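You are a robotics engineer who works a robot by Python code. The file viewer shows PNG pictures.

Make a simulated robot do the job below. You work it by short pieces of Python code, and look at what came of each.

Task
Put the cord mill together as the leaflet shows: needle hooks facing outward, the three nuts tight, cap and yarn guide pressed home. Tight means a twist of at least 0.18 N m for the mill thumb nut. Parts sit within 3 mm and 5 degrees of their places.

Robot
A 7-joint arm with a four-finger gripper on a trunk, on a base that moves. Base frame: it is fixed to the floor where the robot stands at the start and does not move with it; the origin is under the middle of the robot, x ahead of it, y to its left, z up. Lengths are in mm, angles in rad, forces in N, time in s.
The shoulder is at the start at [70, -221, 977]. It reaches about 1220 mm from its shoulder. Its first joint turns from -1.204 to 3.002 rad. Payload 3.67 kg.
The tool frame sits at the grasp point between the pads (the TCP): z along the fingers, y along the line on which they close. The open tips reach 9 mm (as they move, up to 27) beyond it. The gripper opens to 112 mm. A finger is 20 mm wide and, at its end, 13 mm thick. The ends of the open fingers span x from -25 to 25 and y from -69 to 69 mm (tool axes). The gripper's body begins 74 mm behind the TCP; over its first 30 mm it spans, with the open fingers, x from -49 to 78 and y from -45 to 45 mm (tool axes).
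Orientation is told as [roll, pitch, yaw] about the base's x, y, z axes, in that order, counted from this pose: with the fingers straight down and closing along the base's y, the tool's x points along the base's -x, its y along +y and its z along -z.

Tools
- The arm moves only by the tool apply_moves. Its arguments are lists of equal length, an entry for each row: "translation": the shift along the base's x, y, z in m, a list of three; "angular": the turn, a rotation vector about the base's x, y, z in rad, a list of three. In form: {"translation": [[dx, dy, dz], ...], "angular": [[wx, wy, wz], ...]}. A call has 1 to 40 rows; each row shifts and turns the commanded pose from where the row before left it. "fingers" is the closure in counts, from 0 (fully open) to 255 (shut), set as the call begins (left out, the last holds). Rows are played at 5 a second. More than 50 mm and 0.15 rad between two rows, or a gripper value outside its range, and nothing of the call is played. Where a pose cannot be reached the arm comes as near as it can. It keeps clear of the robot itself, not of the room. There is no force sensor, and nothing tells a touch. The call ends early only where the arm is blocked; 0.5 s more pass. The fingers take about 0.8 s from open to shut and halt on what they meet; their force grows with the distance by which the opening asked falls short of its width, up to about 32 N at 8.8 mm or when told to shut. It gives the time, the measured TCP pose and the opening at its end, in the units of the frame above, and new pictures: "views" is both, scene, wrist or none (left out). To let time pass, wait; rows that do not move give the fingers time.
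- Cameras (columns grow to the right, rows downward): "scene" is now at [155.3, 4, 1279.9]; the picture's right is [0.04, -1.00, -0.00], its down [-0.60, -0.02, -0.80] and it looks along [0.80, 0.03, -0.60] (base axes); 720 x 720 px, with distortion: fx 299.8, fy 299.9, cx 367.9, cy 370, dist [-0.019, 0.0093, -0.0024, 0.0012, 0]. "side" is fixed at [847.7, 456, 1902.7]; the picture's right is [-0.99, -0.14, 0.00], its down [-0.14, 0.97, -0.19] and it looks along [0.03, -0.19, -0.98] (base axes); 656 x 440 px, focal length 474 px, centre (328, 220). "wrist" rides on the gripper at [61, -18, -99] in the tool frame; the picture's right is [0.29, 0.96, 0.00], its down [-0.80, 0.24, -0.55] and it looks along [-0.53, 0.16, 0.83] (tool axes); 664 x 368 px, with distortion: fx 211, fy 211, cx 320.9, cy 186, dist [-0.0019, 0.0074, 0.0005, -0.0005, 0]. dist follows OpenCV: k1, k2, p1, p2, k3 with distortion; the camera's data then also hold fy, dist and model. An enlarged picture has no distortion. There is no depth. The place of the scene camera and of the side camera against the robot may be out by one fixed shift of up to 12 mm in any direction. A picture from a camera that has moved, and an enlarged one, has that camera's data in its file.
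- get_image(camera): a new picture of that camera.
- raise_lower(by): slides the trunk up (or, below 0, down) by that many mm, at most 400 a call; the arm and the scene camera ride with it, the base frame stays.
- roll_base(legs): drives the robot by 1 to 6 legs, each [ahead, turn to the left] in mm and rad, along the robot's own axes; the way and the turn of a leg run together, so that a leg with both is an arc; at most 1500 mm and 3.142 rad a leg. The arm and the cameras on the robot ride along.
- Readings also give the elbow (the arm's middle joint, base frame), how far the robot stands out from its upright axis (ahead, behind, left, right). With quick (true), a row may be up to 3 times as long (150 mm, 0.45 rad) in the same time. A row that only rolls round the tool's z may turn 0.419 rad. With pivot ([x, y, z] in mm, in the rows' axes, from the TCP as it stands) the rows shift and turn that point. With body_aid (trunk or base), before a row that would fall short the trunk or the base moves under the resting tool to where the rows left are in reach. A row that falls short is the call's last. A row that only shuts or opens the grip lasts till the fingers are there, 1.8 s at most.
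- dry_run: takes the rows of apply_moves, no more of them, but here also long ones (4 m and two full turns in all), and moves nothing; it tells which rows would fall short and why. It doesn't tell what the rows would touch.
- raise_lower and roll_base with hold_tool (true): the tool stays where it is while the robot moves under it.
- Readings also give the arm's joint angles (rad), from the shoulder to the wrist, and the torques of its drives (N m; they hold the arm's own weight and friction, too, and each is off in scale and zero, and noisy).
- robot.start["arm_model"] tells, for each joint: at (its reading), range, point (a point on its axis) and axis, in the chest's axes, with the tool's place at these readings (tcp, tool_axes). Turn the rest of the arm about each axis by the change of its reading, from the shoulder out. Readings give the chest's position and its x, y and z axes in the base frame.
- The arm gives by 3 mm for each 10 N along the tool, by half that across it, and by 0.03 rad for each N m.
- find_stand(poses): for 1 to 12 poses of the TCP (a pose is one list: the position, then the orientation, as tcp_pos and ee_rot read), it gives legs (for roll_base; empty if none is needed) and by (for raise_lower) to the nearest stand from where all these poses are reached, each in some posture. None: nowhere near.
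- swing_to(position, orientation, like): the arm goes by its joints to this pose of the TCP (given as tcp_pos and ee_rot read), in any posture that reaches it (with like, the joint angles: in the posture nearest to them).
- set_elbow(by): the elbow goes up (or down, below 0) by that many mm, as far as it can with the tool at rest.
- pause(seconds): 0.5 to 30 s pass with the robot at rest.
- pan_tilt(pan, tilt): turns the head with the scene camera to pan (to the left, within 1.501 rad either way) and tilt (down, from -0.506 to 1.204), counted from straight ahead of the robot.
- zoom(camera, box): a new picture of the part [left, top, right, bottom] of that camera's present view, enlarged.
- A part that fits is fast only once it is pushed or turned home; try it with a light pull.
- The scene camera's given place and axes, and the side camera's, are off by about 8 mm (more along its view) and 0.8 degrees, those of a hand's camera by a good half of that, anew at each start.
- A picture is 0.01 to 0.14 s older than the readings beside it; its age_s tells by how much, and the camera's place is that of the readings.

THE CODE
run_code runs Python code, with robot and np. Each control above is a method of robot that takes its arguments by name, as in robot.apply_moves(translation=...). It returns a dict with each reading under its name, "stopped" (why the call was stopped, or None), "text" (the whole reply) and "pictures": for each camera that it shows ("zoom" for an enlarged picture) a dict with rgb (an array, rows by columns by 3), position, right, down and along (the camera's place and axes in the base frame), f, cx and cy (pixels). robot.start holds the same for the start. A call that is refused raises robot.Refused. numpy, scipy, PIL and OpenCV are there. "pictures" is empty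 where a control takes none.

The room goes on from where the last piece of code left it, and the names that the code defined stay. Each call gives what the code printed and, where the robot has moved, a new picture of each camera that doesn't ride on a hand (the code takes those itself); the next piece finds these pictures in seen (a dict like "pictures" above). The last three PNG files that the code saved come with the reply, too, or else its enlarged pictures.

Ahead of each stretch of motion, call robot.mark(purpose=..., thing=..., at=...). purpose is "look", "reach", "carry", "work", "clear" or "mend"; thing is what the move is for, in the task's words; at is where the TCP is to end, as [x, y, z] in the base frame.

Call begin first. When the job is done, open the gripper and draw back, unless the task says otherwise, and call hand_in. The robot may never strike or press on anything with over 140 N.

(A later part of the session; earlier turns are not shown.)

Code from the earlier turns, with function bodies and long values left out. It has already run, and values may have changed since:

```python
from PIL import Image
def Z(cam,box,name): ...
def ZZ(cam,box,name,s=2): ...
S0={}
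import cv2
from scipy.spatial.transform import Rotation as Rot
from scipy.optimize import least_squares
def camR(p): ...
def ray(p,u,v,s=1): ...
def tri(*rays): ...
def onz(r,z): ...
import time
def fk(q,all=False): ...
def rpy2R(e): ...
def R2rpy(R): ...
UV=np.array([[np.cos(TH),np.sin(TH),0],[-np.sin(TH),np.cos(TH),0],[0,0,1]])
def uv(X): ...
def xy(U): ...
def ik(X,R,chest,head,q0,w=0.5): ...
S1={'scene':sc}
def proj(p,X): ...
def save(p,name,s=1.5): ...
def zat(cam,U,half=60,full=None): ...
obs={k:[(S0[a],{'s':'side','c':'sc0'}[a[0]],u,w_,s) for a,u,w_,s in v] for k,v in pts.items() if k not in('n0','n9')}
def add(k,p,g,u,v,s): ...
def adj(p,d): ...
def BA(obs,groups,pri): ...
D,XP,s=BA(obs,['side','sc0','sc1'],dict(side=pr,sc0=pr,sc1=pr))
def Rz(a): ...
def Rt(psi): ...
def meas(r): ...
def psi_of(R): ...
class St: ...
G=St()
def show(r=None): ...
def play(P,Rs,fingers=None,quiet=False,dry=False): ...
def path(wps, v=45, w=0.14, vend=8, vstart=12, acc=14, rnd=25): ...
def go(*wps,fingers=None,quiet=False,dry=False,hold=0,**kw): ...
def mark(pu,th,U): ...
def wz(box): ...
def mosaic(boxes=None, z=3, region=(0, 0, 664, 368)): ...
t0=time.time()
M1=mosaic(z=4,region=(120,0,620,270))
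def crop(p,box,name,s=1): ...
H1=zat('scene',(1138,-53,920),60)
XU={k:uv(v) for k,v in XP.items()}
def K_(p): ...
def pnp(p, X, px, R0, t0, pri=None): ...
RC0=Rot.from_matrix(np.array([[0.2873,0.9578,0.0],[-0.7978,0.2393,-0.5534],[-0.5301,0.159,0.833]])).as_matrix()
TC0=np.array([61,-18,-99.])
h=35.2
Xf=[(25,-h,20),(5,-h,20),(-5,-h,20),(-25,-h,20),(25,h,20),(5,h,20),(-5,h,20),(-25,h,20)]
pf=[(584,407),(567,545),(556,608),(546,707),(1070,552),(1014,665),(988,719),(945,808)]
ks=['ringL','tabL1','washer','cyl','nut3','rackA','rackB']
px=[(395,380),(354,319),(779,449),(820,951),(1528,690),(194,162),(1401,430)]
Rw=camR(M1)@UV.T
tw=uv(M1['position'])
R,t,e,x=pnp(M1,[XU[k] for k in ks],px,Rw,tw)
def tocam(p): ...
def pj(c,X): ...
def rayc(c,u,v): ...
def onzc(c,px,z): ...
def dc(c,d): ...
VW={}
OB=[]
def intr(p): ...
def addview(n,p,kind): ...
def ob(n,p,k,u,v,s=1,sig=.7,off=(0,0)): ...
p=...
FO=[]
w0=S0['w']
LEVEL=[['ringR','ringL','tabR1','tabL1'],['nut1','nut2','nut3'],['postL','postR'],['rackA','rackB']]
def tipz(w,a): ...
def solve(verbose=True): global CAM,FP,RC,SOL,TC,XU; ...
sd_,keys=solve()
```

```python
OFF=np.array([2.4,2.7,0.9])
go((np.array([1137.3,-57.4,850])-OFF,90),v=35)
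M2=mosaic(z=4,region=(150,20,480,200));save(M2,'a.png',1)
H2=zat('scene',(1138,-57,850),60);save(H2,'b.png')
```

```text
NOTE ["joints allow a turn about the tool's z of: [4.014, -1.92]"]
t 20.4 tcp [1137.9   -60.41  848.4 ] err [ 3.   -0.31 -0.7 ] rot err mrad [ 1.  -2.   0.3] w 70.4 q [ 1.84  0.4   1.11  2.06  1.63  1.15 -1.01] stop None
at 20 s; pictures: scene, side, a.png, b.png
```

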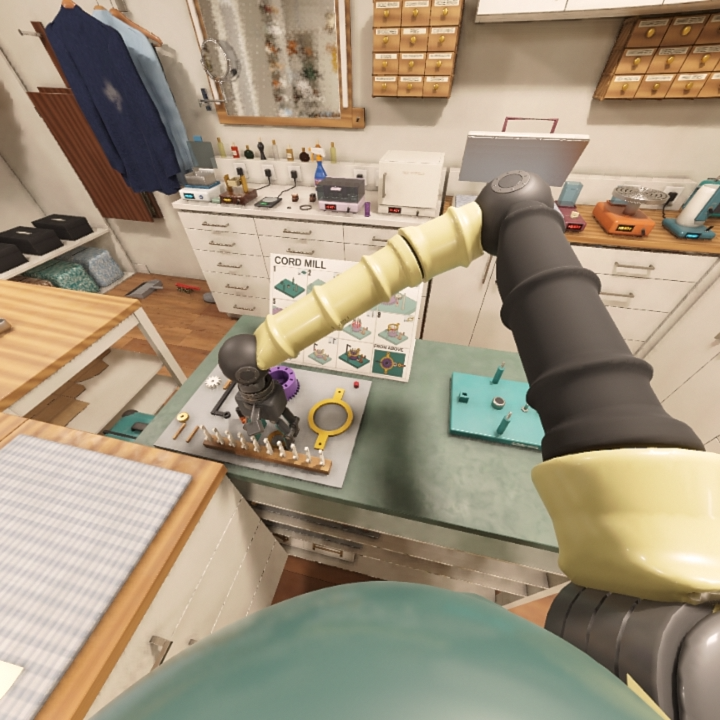

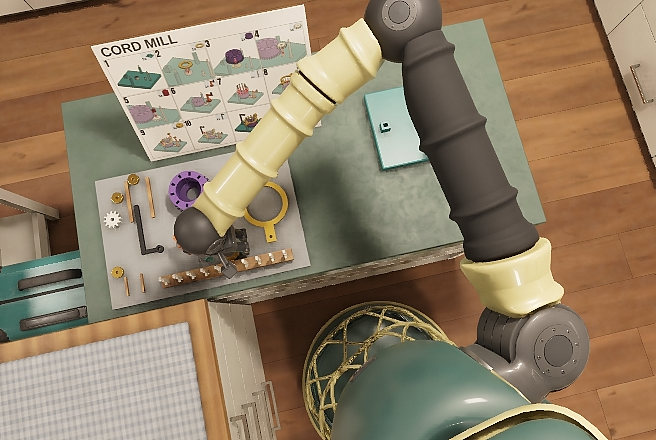

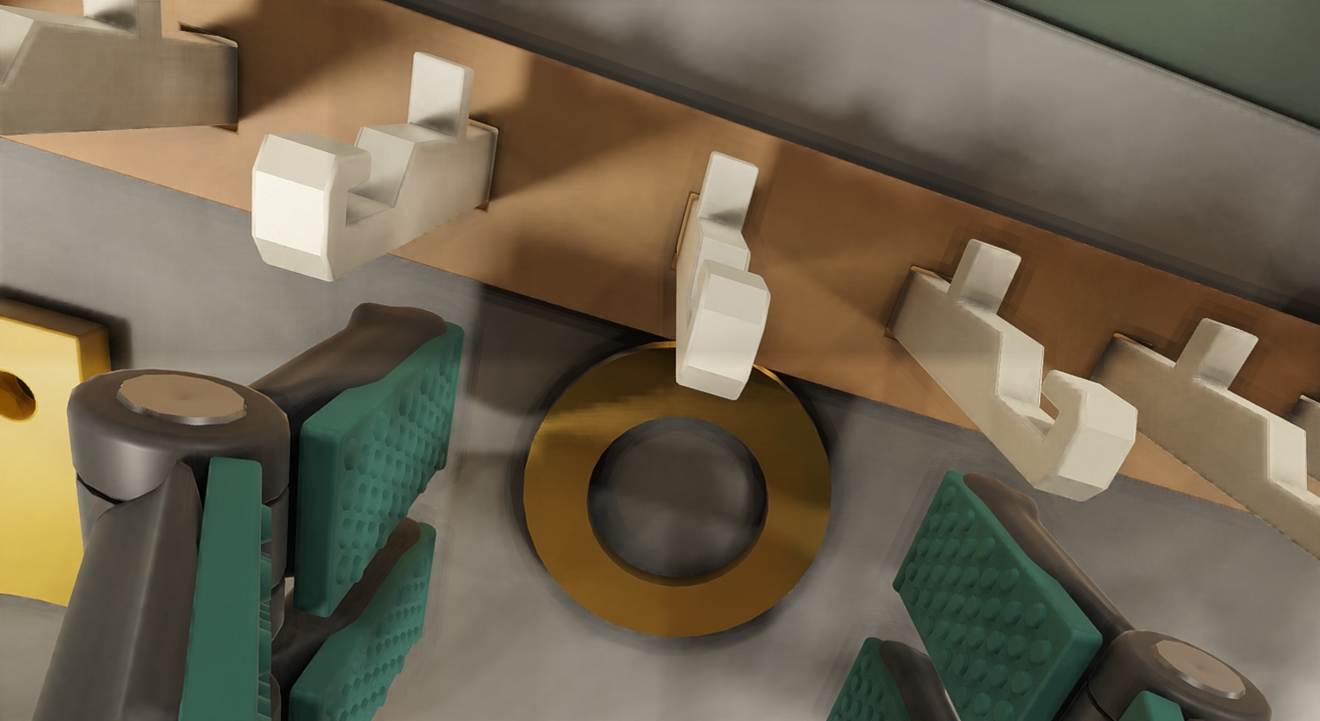

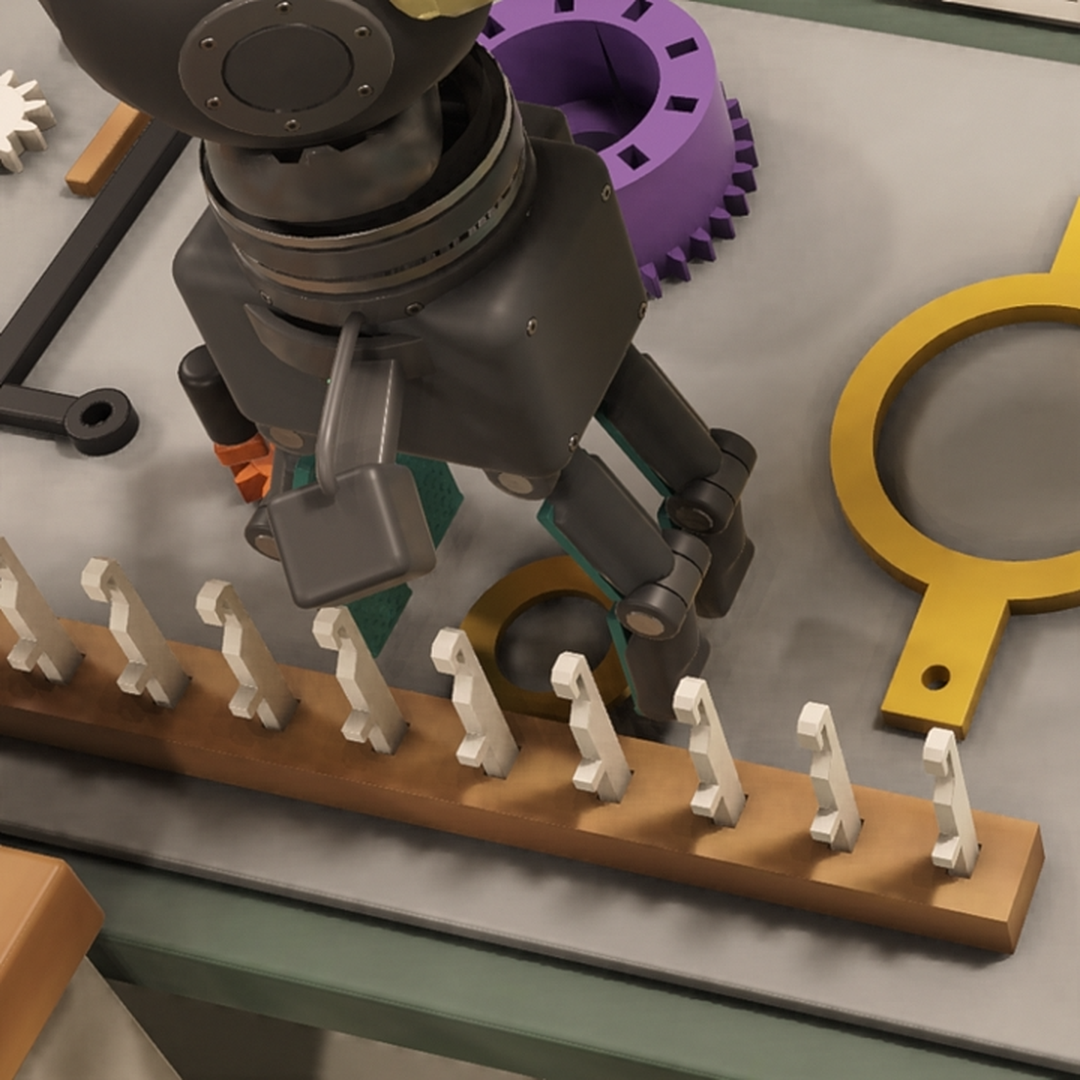

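```python
from scipy.ndimage import map_coordinates,gaussian_filter,gaussian_filter1d
def wcam(p,tool=None):
    t,R=tool or p['tool'];return dict(t=t+R@TC,R=RC@R.T,f=p['f'],cx=p['cx'],cy=p['cy'],rgb=p['rgb'])
def vcam(n,p): return dict(CAM[n],f=p['f'],cx=p['cx'],cy=p['cy'],rgb=p['rgb'])
def samp(c,X):
    q=pj(c,X.reshape(-1,3));im=c['rgb']
    o=np.stack([map_coordinates(im[...,k].astype(np.float32),[q[:,1],q[:,0]],order=1,cval=np.nan) for k in range(3)],-1)
    return o.reshape(X.shape[:-1]+(3,))
def fitc(c,C,r,tol=2.,ang=(0,360),fixr=False,n=120,ax=None,sig=3):
    C=np.array(C,float);ax=np.eye(3) if ax is None else ax
    for it,tl in enumerate((tol,tol/2,min(tol/3,.5))):
        a=np.radians(np.linspace(*ang,n,endpoint=False));d=np.outer(np.cos(a),ax[0])+np.outer(np.sin(a),ax[1]);rr=np.arange(-tl-.3,tl+.3,.04)
        I=samp(c,C+d[:,None,:]*(r+rr)[None,:,None]);g=np.linalg.norm(gaussian_filter1d(I,sig,axis=1,order=1),axis=2);g[:,:7]=0;g[:,-7:]=0
        ok=~np.isnan(g).any(1);g=np.nan_to_num(g);j=g.argmax(1);st=g.max(1);ok&=st>.2*np.median(st[ok])
        E=(C+d*(r+rr[j])[:,None])[ok]
        s=least_squares(lambda x:np.linalg.norm(E-C-x[0]*ax[0]-x[1]*ax[1],axis=1)-(r+(0 if fixr else x[2])),np.zeros(3),loss='cauchy',f_scale=tl/6)
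        C=C+s.x[0]*ax[0]+s.x[1]*ax[1];r+=0 if fixr else s.x[2]
    return C,round(r,2),round(float(np.mean(np.abs(s.fun)<.15)),2)
def obc(n,p,k,r,c=None,sig=.5,**kw):
    c=c or vcam(n,p);C,rr,q=fitc(c,XU[k],r,**kw);u,v=pj(c,C)[0]
    global OB
    OB=[o for o in OB if not(o[0]==n and o[2]==k)];OB.append((n,intr(p),k,u,v,sig));print(n,k,C-XU[k],rr,q)
addview('M2',M2,'wrist');addview('H2',S1['a'],'head')
c=wcam(M2);print(pj(c,XU['washer']),fitc(c,XU['washer'],15,4),fitc(c,XU['washer'],26,4))
obc('M2',M2,'washer',26,c,tol=4);obc('M1',M1,'washer',26);obc('side',S0['s3'],'washer',26,sig=.3);obc('sc1',S1['b'],'washer',15,sig=.4,ang=(180,360));obc('sc0',S0['c2'],'washer',26,ang=(-80,80));obc('H1',H1,'washer',26,ang=(170,370))
ob('M2',M2,'tabL1',0,0) if 0 else None
ob('M2',M2,'tabL0',78,338,1,1.5);ob('side',S0['s3'],'tabL0',860,243,2);ob('sc1',S1['b'],'tabL0',595,856,1.5);ob('M1',M1,'tabL0',442,346,1,1);ob('H2',H2,'tabL0',881,712,1.5)
ob('H2',H2,'ringL',935,677,1.5);ob('H2',H2,'eye',98,412,1.5);ob('H2',H2,'rackA',1037,823,1.5)
FO.append(('H2',intr(H2),'M2',25,1,375/1.5,656/1.5,1.0));FO.append(('H2',intr(H2),'M2',25,-1,636/1.5,711/1.5,1.0))
LEVEL[0].append('tabL0')
sd_,keys=solve();print(XU['washer'],XU['ringL'],G.TL['M2'][0])
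```

```text
[[671.49 497.12]] (array([1138.61,  -58.74,  809.24]), np.float64(15.44), 1.0) (array([1138.58,  -58.75,  809.24]), np.float64(26.12), 0.82)
M2 washer [ 1.34 -1.31  0.  ] 26.12 0.82
M1 washer [ 0.13 -0.35  0.  ] 26.09 0.87
side washer [-0.17  0.06  0.  ] 26.27 0.58
sc1 washer [-0.15  1.35  0.  ] 14.2 0.49
sc0 washer [0.74 0.49 0.  ] 26.08 0.45
H1 washer [ 0.58 -0.25  0.  ] 25.98 0.92
rms 0.94 bad [('sc0', 'rackA', np.float64(2.9)), ('sc1', 'washer', np.float64(8.2)), ('H2', 'tabL0', np.float64(2.5))]
TC [ 57.68 -14.95 -95.46] +- [0.49 0.45 0.69] rot [-4.48 -7.58  6.45] +- [2.68 3.31 2.57] finger [-0.41 -0.42  0.17  0.3 ] [5.4  0.23 0.18 0.25]
side [-0.88 -4.86  1.22] [3.12 9.18 1.77]
sc0 [ 5.94 -5.9  -5.04] [-1.13  3.91  7.85]
sc1 [  1.25 -16.52  -8.61] [3.13 3.57 6.89]
H1 [ 0.04  0.05 -0.35] [-0.08 -0.02 -0.45]
M1 [ 0.37 -0.34  0.12] [-0.15 -0.31 -0.25]
w0 [ 0. -0.  0.] [-0.  0. -0.]
M2 [-0.4   0.46 -0.1 ] [0.1  0.08 0.05]
H2 [-0.36  0.04  0.26] [-0.4   0.48  1.01]
[1138.06  -57.9   810.14] [1035.28  -67.55  814.  ] [1137.51  -59.95  848.3 ]
at 20 s; pictures: none, as the robot has not moved
```

```python
obc('sc1',S1['b'],'washer',26,sig=.4,ang=(170,370),tol=1.2)
sd_,keys=solve(False);print(XU['washer'],XU['ringL'],XU['nut3'],XU['trayFR'],G.TL['M2'][0],tipz(52,FP))
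_play=play
def play(P,Rs,fingers=None,quiet=False,dry=False):
    tr=[];an=[];p0,R0=G.p,G.R
    for p,R in zip(P,Rs):
        tr.append((xy(p-p0)/1000).tolist());an.append(xy(Rot.from_matrix(R@R0.T).as_rotvec()).tolist());p0,R0=p,R
    if dry: return robot.dry_run(translation=tr[:40],angular=an[:40])
    for i in range(0,len(tr),40):
        kw={} if fingers is None or i else dict(fingers=int(round(fingers)))
        r=robot.apply_moves(translation=tr[i:i+40],angular=an[i:i+40],**kw)
        j=min(i+40,len(tr))-1;G.p,G.R=np.array(P[j],float),np.array(Rs[j]);G.r=r;G.log.append((G.p,G.R,r))
        extra=[l for l in r['text'].split('\n') if l.split(':')[0] not in ('time_s','tcp_pos','ee_rot','grip_width','joint angles','joint torques','elbow','trunk travel left (down, up)','robot x, y, heading','stands out','chest position','chest axes','head pan, tilt',"joints allow a turn about the tool's z of")]
        if extra: print('NOTE',extra)
        if r['stopped']: print('STOPPED',r['stopped']);show();raise RuntimeError('stopped')
    if not quiet: show()
    return r
def cnt(w): return float(np.clip(255*(1-w/112),0,255))
def grip(w,quiet=False): return play([G.p],[G.R],fingers=cnt(w),quiet=quiet)
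def rel(d,dpsi=0,**kw): return go((G.p+np.array(d,float),G.psi+dpsi),**kw)
rel((0.5,2,-15.8),v=10,vstart=6,vend=4,fingers=cnt(60))
print(G.r['joint torques'])
```

```text
sc1 washer [ 0.21 -0.09  0.  ] 25.98 0.82
rms 0.79 bad [('sc0', 'rackA', np.float64(2.7)), ('H2', 'tabL0', np.float64(2.6))]
TC [ 57.69 -15.   -95.45] +- [0.49 0.44 0.69] rot [-4.8  -7.7   6.37] +- [2.66 3.28 2.56] finger [-0.5  -0.4   0.17  0.3 ] [5.37 0.22 0.18 0.24]
[1138.06  -57.87  810.36] [1035.31  -67.54  813.97] [1392.15  -60.81  818.38] [1419.81 -289.89  805.35] [1137.53  -59.99  848.31] 25.642030094748307
t 21.2 tcp [1137.67  -57.33  832.9 ] err [ 2.27  0.77 -0.4 ] rot err mrad [ 1.  -2.   0.3] w 60.1 q [ 1.82  0.39  1.1   2.06  1.61  1.13 -1.  ] stop None
[45.82, 0.28, 22.4, 1.75, 0.06, 0.23, 0.17]
at 21 s; pictures: scene, side
```

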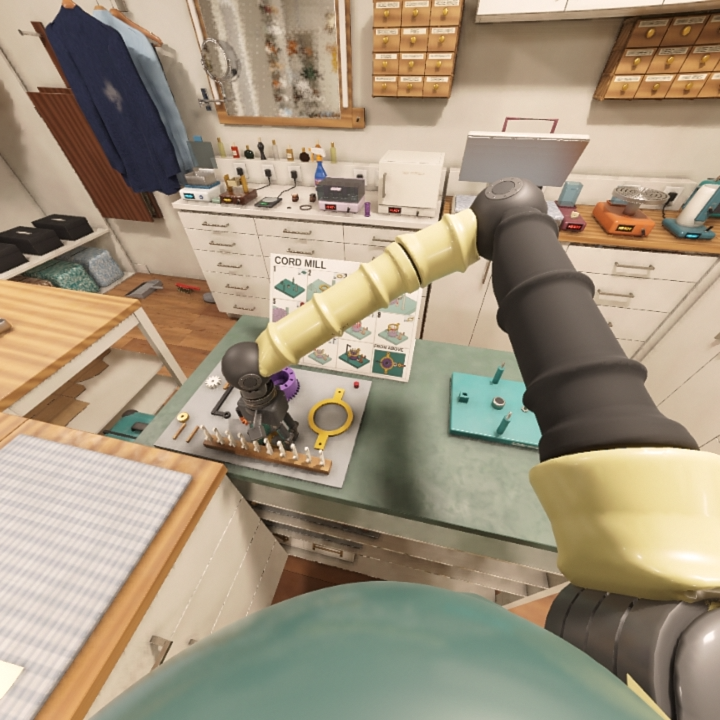

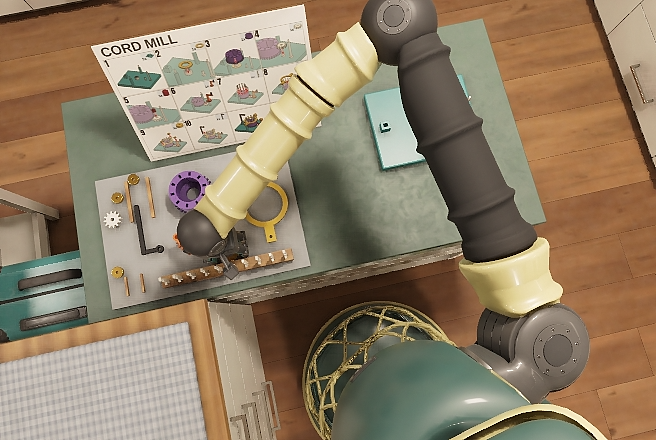

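```python
grip(43)
M3=mosaic(z=4,region=(170,50,490,230));save(M3,'a.png',1)
c=wcam(M3);print(fitc(c,XU['washer'],15.4,2))
print(G.r['joint torques'])
```

```text
t 22.0 tcp [1137.21  -57.7   833.9 ] err [1.81 0.4  0.6 ] rot err mrad [-1.  -0.   0.3] w 50.6 q [ 1.82  0.39  1.1   2.06  1.61  1.14 -1.  ] stop None
(array([1136.97,  -56.77,  810.36]), np.float64(15.38), 0.91)
[44.14, -0.03, 20.42, 1.17, 0.55, 0.07, 0.33]
at 22 s; pictures: scene, side, a.png
```

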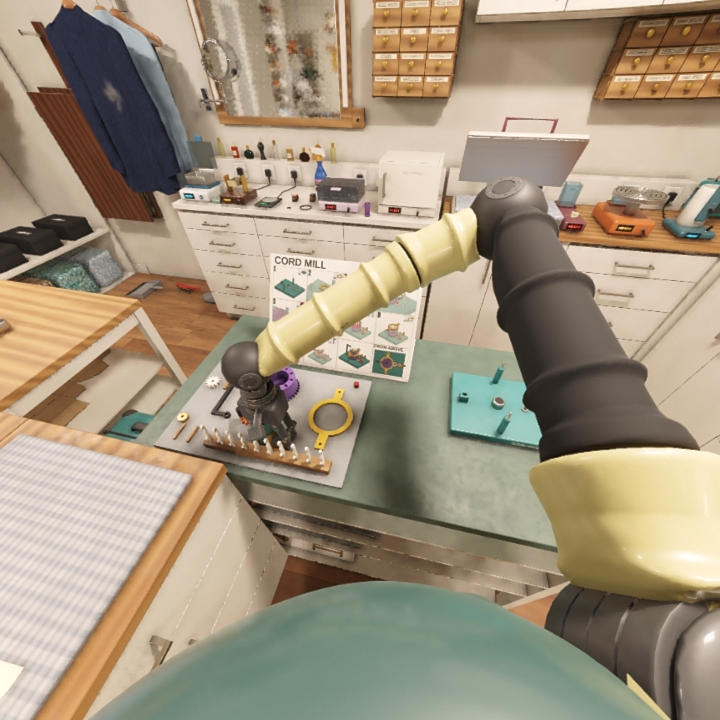

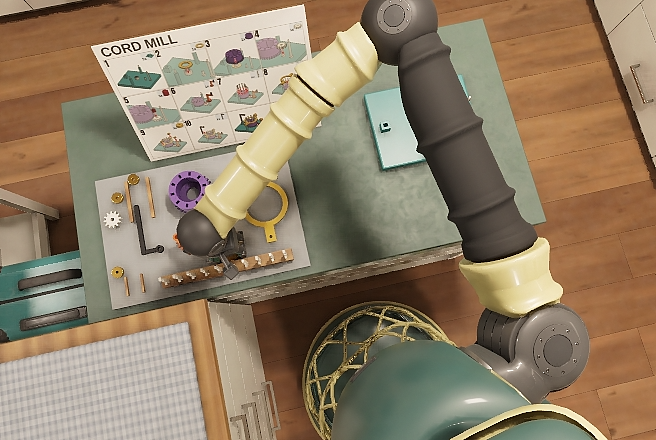

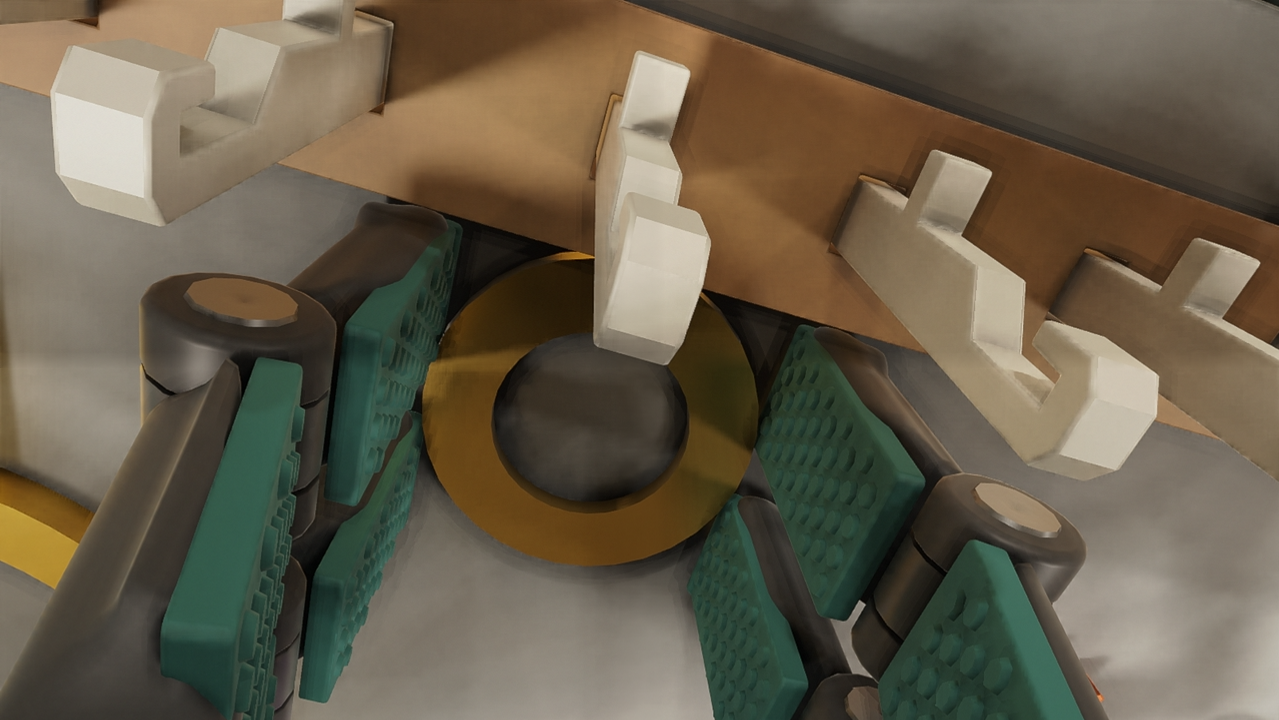

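```python
mark('carry','washer',(629,-267,855))
p0=G.p.copy()
W_=[(p0+(0,-2,30),90),(p0+(-10,-15,135),90),((690,-245,975),48),((627,-268,965),40),((627,-268,892),40)]
print(go(*W_,dry=True,rnd=50)['text'])
go(*W_,rnd=50)
M4=mosaic(z=4,region=(100,0,590,270));save(M4,'a.png',.75)
H4=zat('scene',(620,-267,860),60);save(H4,'b.png');print(G.r['elbow'])
```

```text
every row is in reach
t 26.1 tcp [ 627.18 -269.4   892.1 ] err [ 0.18 -1.4   0.1 ] rot err mrad [ 4.1  -1.78  0.96] w 50.6 q [ 2.19  1.63  0.89  2.23  1.51  1.54 -1.13] stop None
[202.4, 36.7, 1131.3]
at 26 s; pictures: scene, side, a.png, b.png
```

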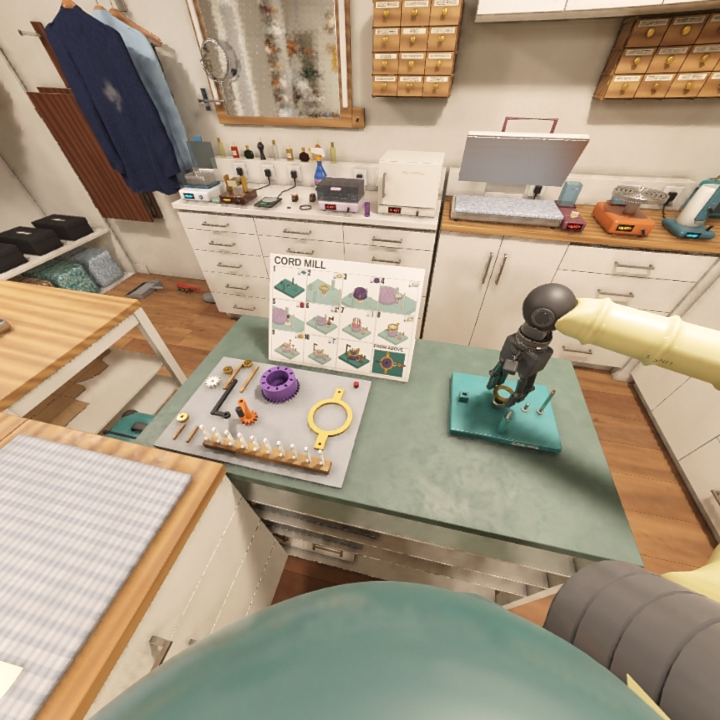

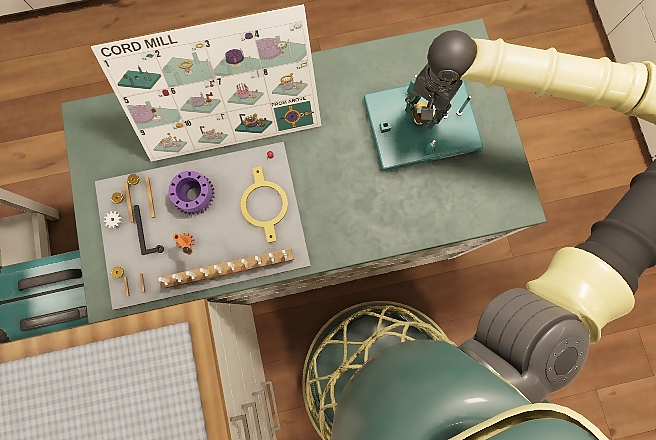

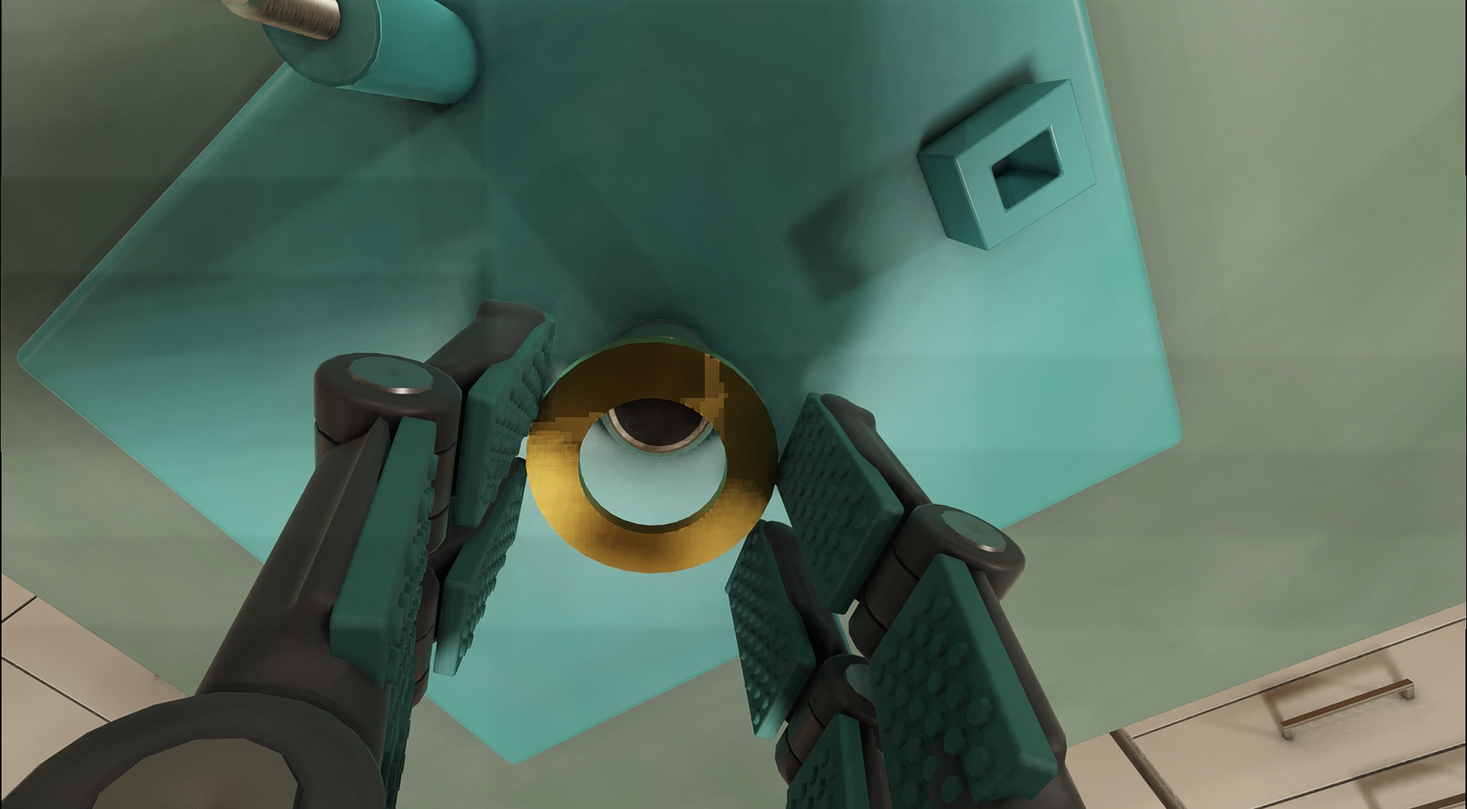

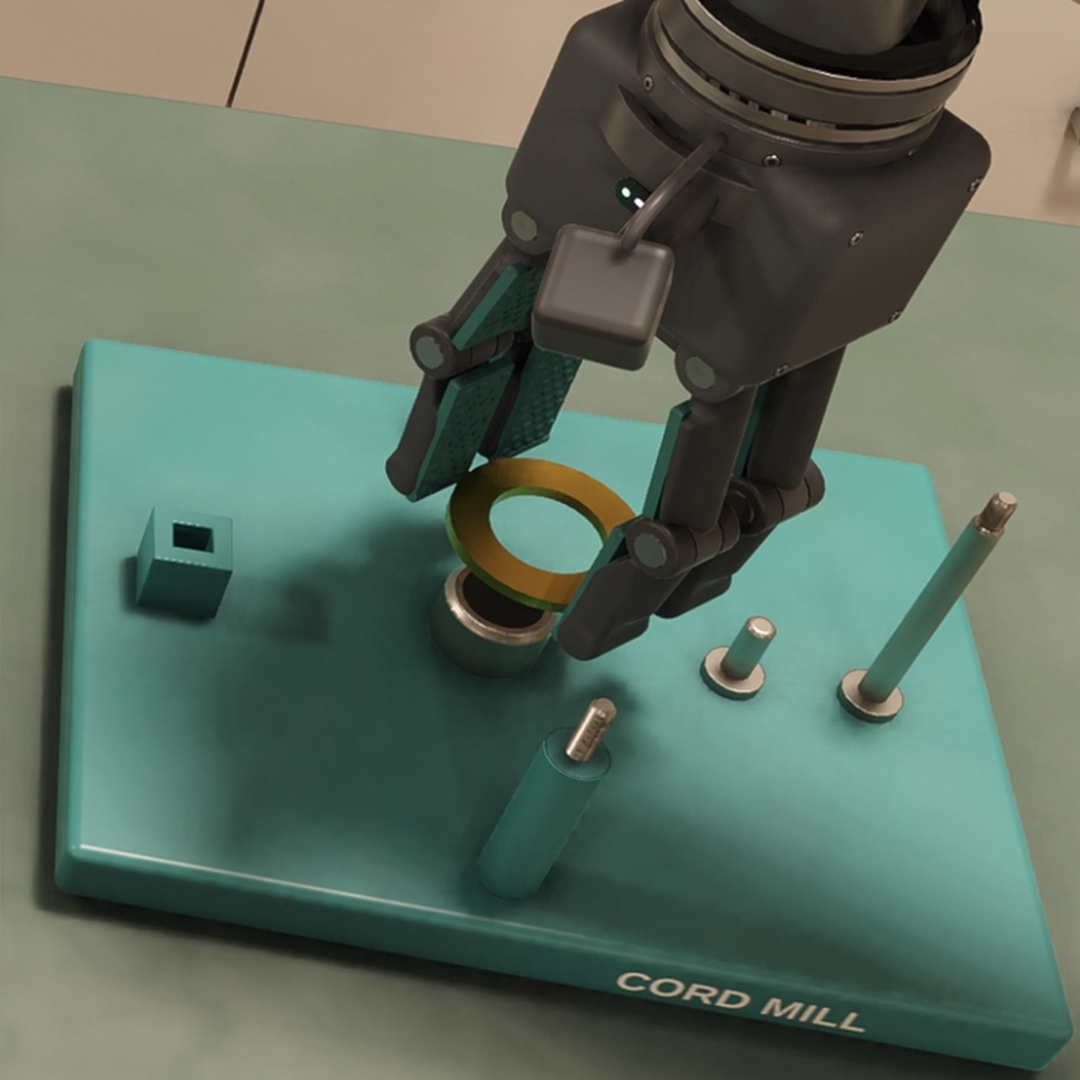

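```python
addview('M4',M4,'wrist');addview('H4',S1['a'],'head')
sk=['skPP','skMP','skMM','skPM']
for k,q in zip(sk,[(1070,79),(956,156),(989,249),(1095,182)]): ob('M4',M4,k,*q,.75,1.5)
for k,q in zip(sk,[(143,555),(231,561),(232,516),(152,508)]): ob('H4',H4,k,*q,1.5)
for k,q in zip(sk,[(204,541),(291,523),(274,453),(189,469)]): ob('side',S0['s5'],k,*q,2,.5)
for k,q in zip(sk,[(324,141),(347,182),(411,171),(386,132)]): ob('sc0',S0['c1'],k,*q,1.5)
for k,q in dict(postL=(603,705),pin=(761,627),axle=(1005,499),sock=(192,536)).items(): ob('H4',H4,k,*q,1.5)
I=np.array([(991,167),(1052,125),(1062,173),(1005,210)],float)
def isect(a,b,c,d):
    h=lambda p:np.r_[p,1];x=np.cross(np.cross(h(a),h(b)),np.cross(h(c),h(d)));return x[:2]/x[2]
ob('M4',M4,'sock',*isect(I[0],I[2],I[1],I[3]),.75,1.5)
LEVEL.append(sk+['sock'])
obc('side',S0['s6'],'hub',10.5,sig=.3,tol=1);obc('sc0',S0['c1'],'hub',10.5,sig=.3,tol=1);obc('sc1',S1['c'],'hub',10.5,sig=.3,tol=1)
sd_,keys=solve(False)
c=vcam('M4',M4);print(pj(c,XU['hub'])*.75)
obc('M4',M4,'hub',10.5,ang=(160,280),tol=1.2,fixr=True,sig=1.)
sd_,keys=solve()
for k in ['hub','pin','axle','postL','postR','sock']+sk: print(k,XU[k],sd_[keys.index(k)])
t,R=G.TL['M4'];c=vcam('M4',M4)
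for dz in (22.5,23.5,24.5):
    C,rr,q=fitc(c,t+R@np.array([0,0,dz]),15.4,1.5);print(dz,R.T@(C-t),rr,q,C-XU['hub'])
ch=vcam('H4',H4);C,rr,q=fitc(c,t+R@np.array([0,0,23.5]),15.4,1.5);C2,rr,q=fitc(ch,C,26,1.5,ang=(250,400));print(C2,rr,q)
X,e=tri(rayc(c,*pj(c,C)[0]),rayc(ch,*pj(ch,C2)[0]));print(X,e,R.T@(X-t))
```

```text
side hub [0.06 0.1  0.  ] 10.92 0.97
sc0 hub [0.14 0.03 0.  ] 11.0 0.91
sc1 hub [0.04 0.06 0.  ] 10.96 0.89
rms 0.98 bad [('sc0', 'rackA', np.float64(3.5)), ('H2', 'tabL0', np.float64(2.5)), ('M4', 'skPP', np.float64(3.8)), ('H4', 'skPP', np.float64(6.0)), ('H4', 'skMP', np.float64(7.7)), ('H4', 'skPM', np.float64(3.5))]
TC [ 57.53 -15.14 -95.51] +- [0.45 0.39 0.63] rot [-6.17 -6.16  6.93] +- [2.48 3.19 1.61] finger [-0.76 -0.39  0.16  0.3 ] [5.2  0.21 0.18 0.21]
[[664.4  399.63]]
M4 hub [-1.89 -0.66  0.  ] 10.5 0.99
code15:36: RuntimeWarning: invalid value encountered in sqrt
  L=a[0];y1=56-np.sqrt(L*L-(L-18)**2);return 27-L+np.sqrt(L*L-(w/2-y1)**2)
rms 1.0 bad [('sc0', 'cyl', np.float64(2.6)), ('sc0', 'rackA', np.float64(2.5)), ('H2', 'tabL0', np.float64(2.6)), ('M4', 'skPP', np.float64(3.9)), ('H4', 'skPP', np.float64(6.4)), ('H4', 'skMP', np.float64(7.6)), ('H4', 'skPM', np.float64(3.2)), ('M4', 'hub', np.float64(3.0))]
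TC [ 57.42 -14.76 -95.46] +- [0.45 0.37 0.61] rot [-3.86 -5.66  8.29] +- [2.41 3.14 1.56] finger [-0.44 -0.41  0.16  0.25] [5.21 0.21 0.18 0.2 ]
side [ 0.7  -4.48 -0.28] [ 3.11 10.14  0.17]
sc0 [ 8.11 -3.95 -4.66] [-0.95  4.83  6.2 ]
sc1 [  2.77 -16.35  -9.04] [3.36 4.56 5.33]
H1 [ 0.06 -0.02 -0.33] [-0.05 -0.05 -0.46]
M1 [ 0.37 -0.25  0.11] [-0.26 -0.27 -0.01]
w0 [-0.  0.  0.] [0. 0. 0.]
M2 [-0.46  0.66  0.02] [ 0.1   0.11 -0.05]
H2 [-0.38  0.02  0.23] [-0.42  0.47  0.96]
M4 [ 0.01 -0.09 -0.1 ] [ 0.   -0.19 -0.41]
H4 [-0.31  0.01  0.02] [0.2  1.65 0.44]
hub [ 631.29 -265.98  840.79] [0.5  0.57 0.89]
pin [ 565.1  -266.19  846.3 ] [0.58 0.62 0.98]
axle [ 529.27 -266.39  909.2 ] [0.62 0.66 0.98]
postL [ 631.3  -185.93  897.77] [0.48 0.6  0.89]
postR [ 631.68 -346.35  897.73] [0.56 0.66 0.89]
sock [ 716.76 -265.52  844.4 ] [0.44 0.55 0.83]
skPP [ 728.17 -256.11  844.28] [0.5  0.56 0.85]
skMP [ 706.14 -255.83  844.52] [0.46 0.56 0.85]
skMM [ 705.88 -275.19  844.48] [0.53 0.61 0.85]
skPM [ 727.48 -275.2   844.26] [0.47 0.59 0.84]
22.5 [ 1.45 -0.36 22.51] 15.23 0.9 [-3.18 -2.23 28.71]
23.5 [ 0.97 -0.23 23.5 ] 15.36 0.9 [-3.46 -2.62 27.71]
24.5 [ 0.5  -0.11 24.5 ] 15.49 0.9 [-3.74 -3.02 26.71]
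[ 627.63 -268.12  868.5 ] 25.93 0.73
[ 627.45 -268.9   867.67] [0.15, 0.15] [ 0.48 -0.24 24.33]
at 26 s; pictures: none, as the robot has not moved
```

```python
OB=[o for o in OB if not(o[0]=='H4' and o[2] in sk)]
def circ(C,r,ax=None,n=72):
    ax=np.eye(3) if ax is None else ax;a=np.linspace(0,2*np.pi,n+1);return np.array(C)+r*(np.outer(np.cos(a),ax[0])+np.outer(np.sin(a),ax[1]))
def over(c,curves,name,centre=None,half=None,s=2,ret=False):
    im=c['rgb']
    if centre is not None:
        q=pj(c,centre)[0];hw,hh=(half,half) if np.isscalar(half) else half;x0,y0=int(q[0]-hw),int(q[1]-hh)
        im=np.array(Image.fromarray(im).crop((x0,y0,x0+2*hw,y0+2*hh)))
    else: x0=y0=0
    im=cv2.resize(im,None,fx=s,fy=s,interpolation=cv2.INTER_CUBIC)
    cols=[(255,0,0),(0,255,0),(255,255,0),(0,255,255),(255,0,255)]
    for i,X in enumerate(curves):
        q=(pj(c,X)-(x0,y0)+.5)*s-.5
        if len(q)==1: cv2.drawMarker(im,tuple(int(round(v)) for v in q[0]),cols[i%5],cv2.MARKER_CROSS,9,1)
        else: cv2.polylines(im,[np.round(q*16).astype(np.int32)],False,cols[i%5],1,cv2.LINE_AA,4)
    if name: Image.fromarray(im).save(name)
    if ret: return im
obc('M4',M4,'hub',11,ang=(160,280),tol=1.2,fixr=True,sig=1.)
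sd_,keys=solve(False)
t,R=G.TL['M4'];c=vcam('M4',M4);C,rr,q=fitc(c,t+R@np.array([0,0,24]),15.4,1.5);print(C-XU['hub'],rr,t,XU['hub'])
over(c,[circ(XU['hub'],11),circ(C,15.4),np.array([XU[k] for k in sk+sk[:1]])],'a.png',XU['hub']+(35,0,0),(500,330),1.3)
c0=vcam('sc0',S0['c1'])
for zz in (-17,-18,-19): print('hub foot',zz,fitc(c0,XU['hub']+(0,0,zz),15,1.,ang=(120,200)))
cs=vcam('side',S0['s6'])
for k,dz,rr in (('pin',-20,8),('axle',-83,8)):
    print(k,fitc(cs,XU[k]+(0,0,dz),rr,1,ang=(20,200)),fitc(c0,XU[k]+(0,0,dz),rr,1,ang=(-60,60)))
hb,pn,ax_=XU['hub'],XU['pin'],XU['axle']
def at(X,z): return np.r_[X[:2],z]
over(c0,[circ(at(hb,822.5),15),circ(at(hb,838.5),15),circ(at(pn,826),8),circ(at(ax_,826),8),circ(at(pn,844.5),4),circ(at(ax_,900),4),circ(at(XU['postL'],879),8),circ(at(XU['postL'],822.5),8),circ(at(XU['postL'],896.5),3)],'b.png',hb+(-40,25,20),(220,200),3)
```

```text
M4 hub [0.06 0.14 0.  ] 11 1.0
rms 0.8 bad [('sc0', 'rackA', np.float64(2.6)), ('H2', 'tabL0', np.float64(2.6)), ('side', 'skPP', np.float64(2.8))]
TC [ 57.5  -14.78 -95.42] +- [0.45 0.37 0.61] rot [-4.   -6.39  8.2 ] +- [2.39 3.11 1.54] finger [-0.2  -0.41  0.16  0.24] [5.22 0.21 0.18 0.2 ]
[-3.71 -2.9  27.44] 15.43 [ 627.19 -269.5   892.04] [ 631.39 -265.9   840.6 ]
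hub foot -17 (array([ 629.94, -265.28,  823.6 ]), np.float64(14.84), 0.92)
hub foot -18 (array([ 631.02, -265.77,  822.6 ]), np.float64(14.9), 0.93)
hub foot -19 (array([ 632.07, -266.23,  821.6 ]), np.float64(14.94), 0.93)
pin (array([ 565.2 , -266.26,  826.08]), np.float64(7.75), 0.91) (array([ 565.03, -266.69,  826.08]), np.float64(7.84), 0.58)
axle (array([ 529.08, -266.41,  825.97]), np.float64(7.74), 0.84) (array([ 530.14, -267.11,  825.97]), np.float64(7.36), 0.64)
at 26 s; pictures: a.png, b.png
```

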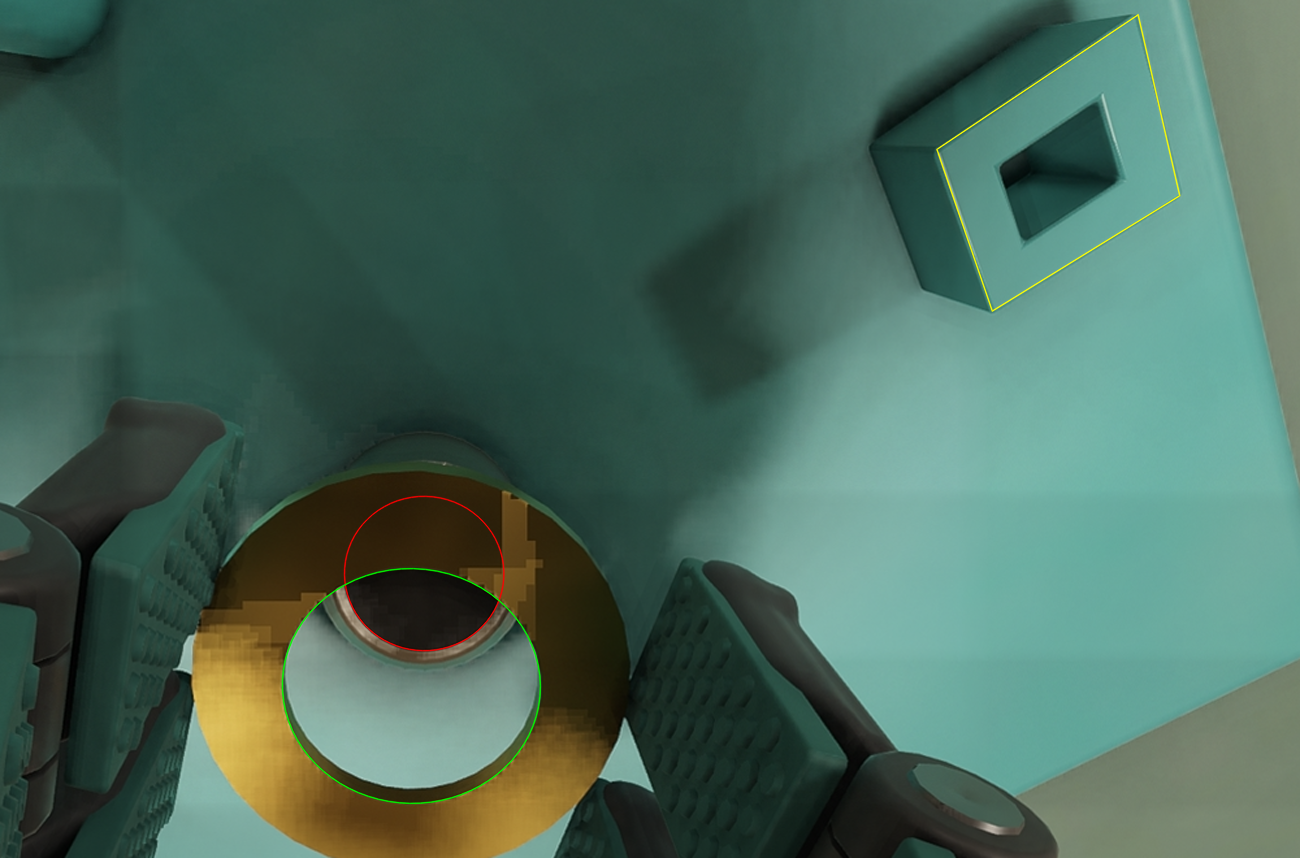

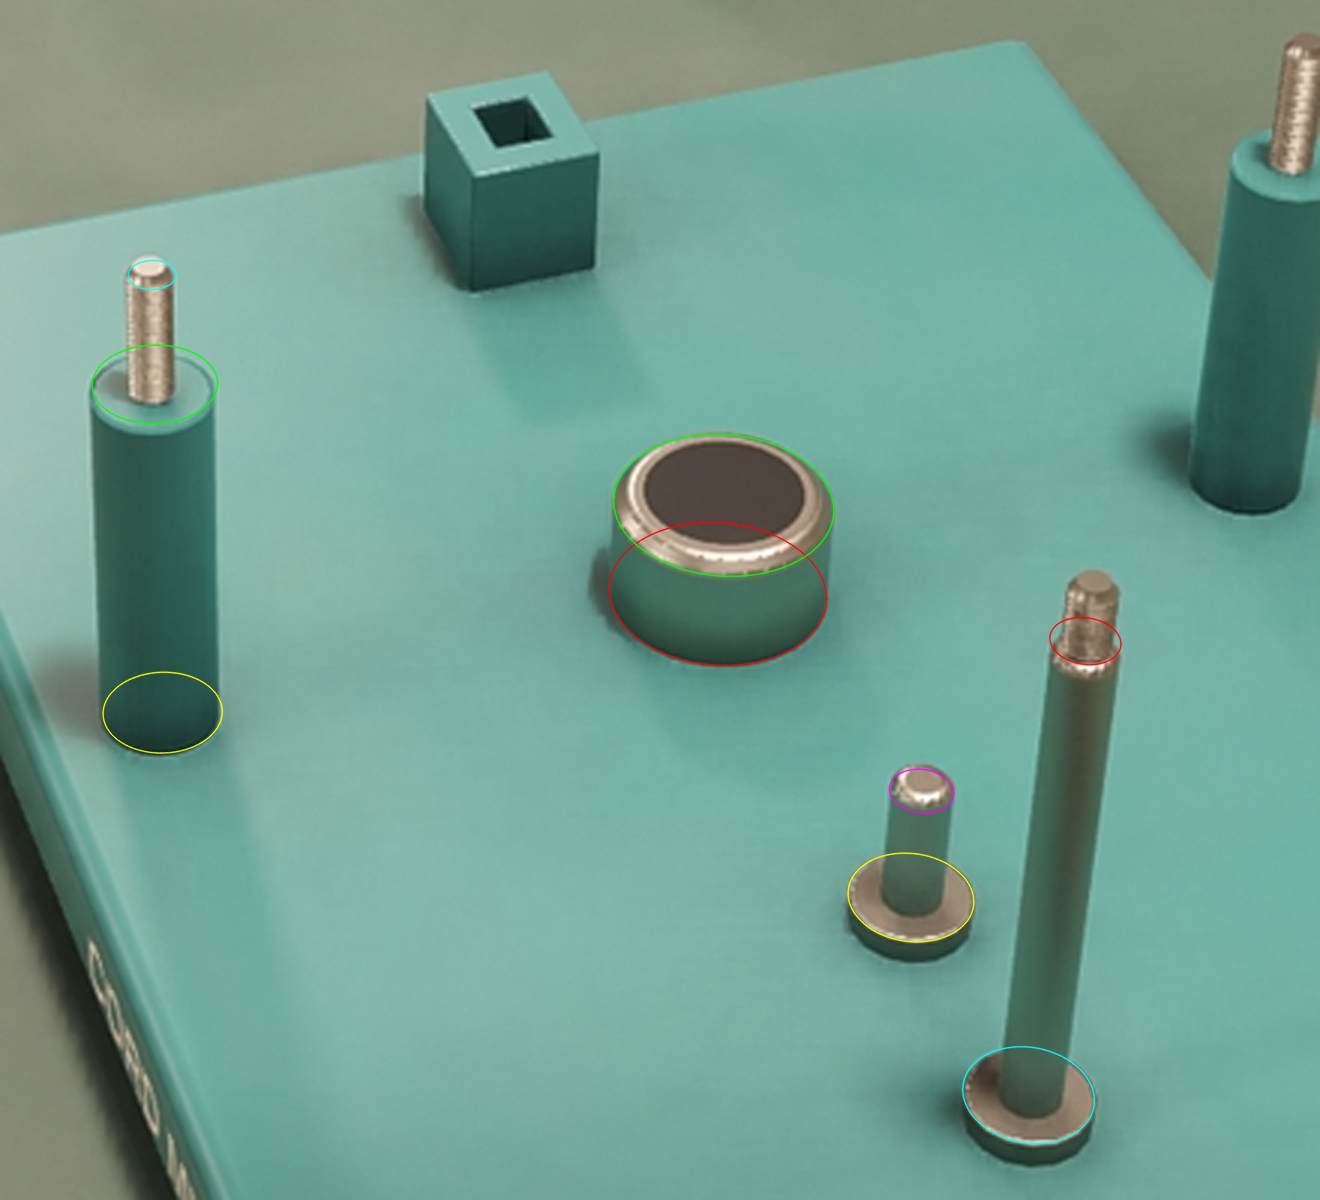

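```python
rel((3.7,2.9,-23),v=15,vstart=8,vend=4)
M5=mosaic(z=5,region=(250,90,382,230))
c=wcam(M5);t,R=M5['tool']
Cw,rr,q=fitc(c,t+R@np.array([0.7,-.2,24]),15.4,1.);print(Cw,rr,q)
Ch,rr,q=fitc(c,XU['hub'],11,1.5,ang=(120,320));print(Ch,rr,q,Cw-Ch)
over(c,[circ(Ch,11),circ(Cw,15.4)],'a.png',s=1)
```

```text
t 27.0 tcp [ 631.45 -265.13  868.7 ] err [ 0.75 -0.03 -0.3 ] rot err mrad [ 4.1  -1.78  0.96] w 50.6 q [ 2.17  1.62  0.85  2.23  1.48  1.49 -1.11] stop None
[ 631.92 -264.46  844.7 ] 15.42 0.91
[ 631.17 -264.9   840.6 ] 11.09 1.0 [0.75 0.44 4.1 ]
at 27 s; pictures: scene, side, a.png
```

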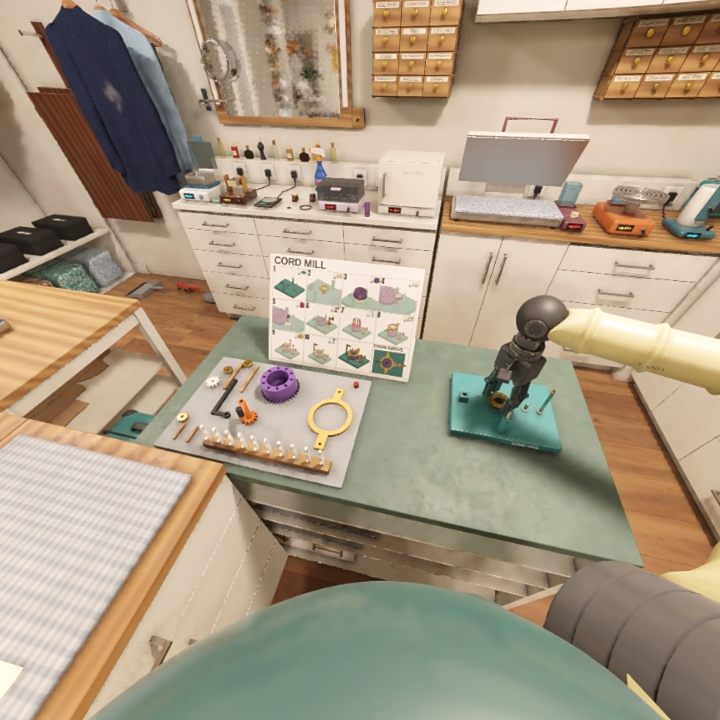

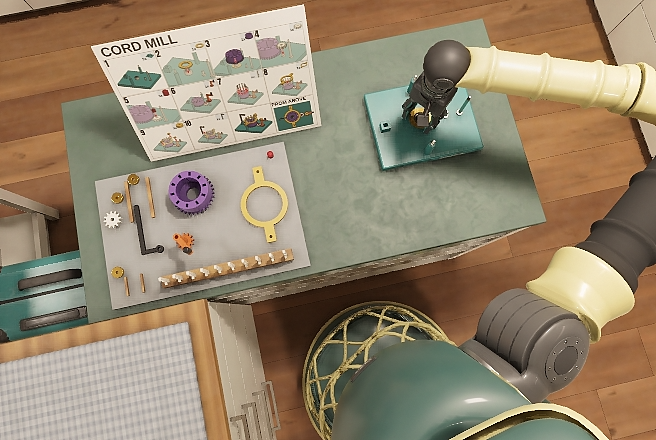

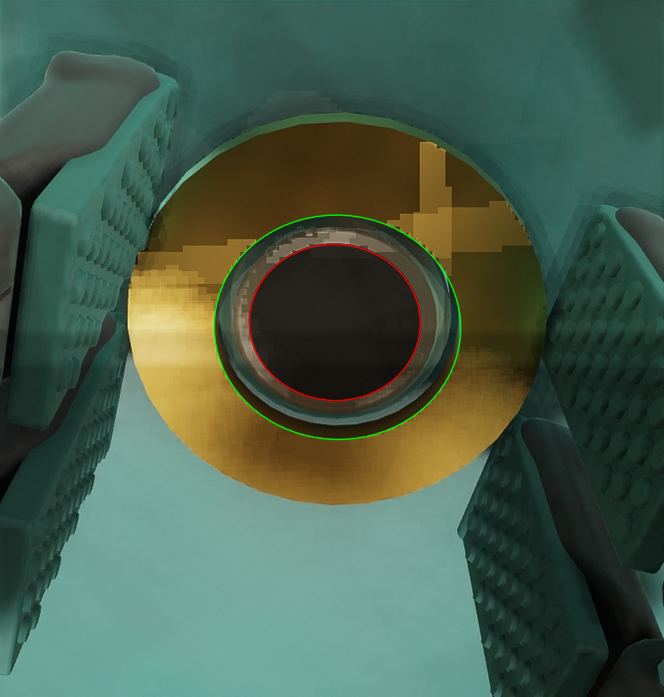

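```python
go((G.p+(-.6,-.35,-2),40),(G.p+(-.6,-.35,-18.8),40),v=7,vstart=3,vend=4,rnd=1)
M6=mosaic(z=5,region=(250,90,382,230))
c=wcam(M6);t,R=M6['tool']
Cw,rr,q=fitc(c,t+R@np.array([0.7,-.2,24]),26,1.,ang=(120,320));print(Cw,rr,q)
Ch,rr,q=fitc(c,XU['hub'],11,1.5);print(Ch,rr,q,Cw-Ch)
over(c,[circ(Ch,11),circ(Cw,26)],'a.png',s=1)
```

```text
t 27.9 tcp [ 630.95 -264.73  851.3 ] err [0.85 0.72 1.1 ] rot err mrad [ 4.23 -0.37  0.97] w 50.6 q [ 2.15  1.61  0.83  2.22  1.45  1.46 -1.11] stop None
[ 631.27 -264.1   827.3 ] 26.05 1.0
[ 630.62 -264.5   840.6 ] 11.16 1.0 [  0.65   0.41 -13.3 ]
at 28 s; pictures: scene, side, a.png
```

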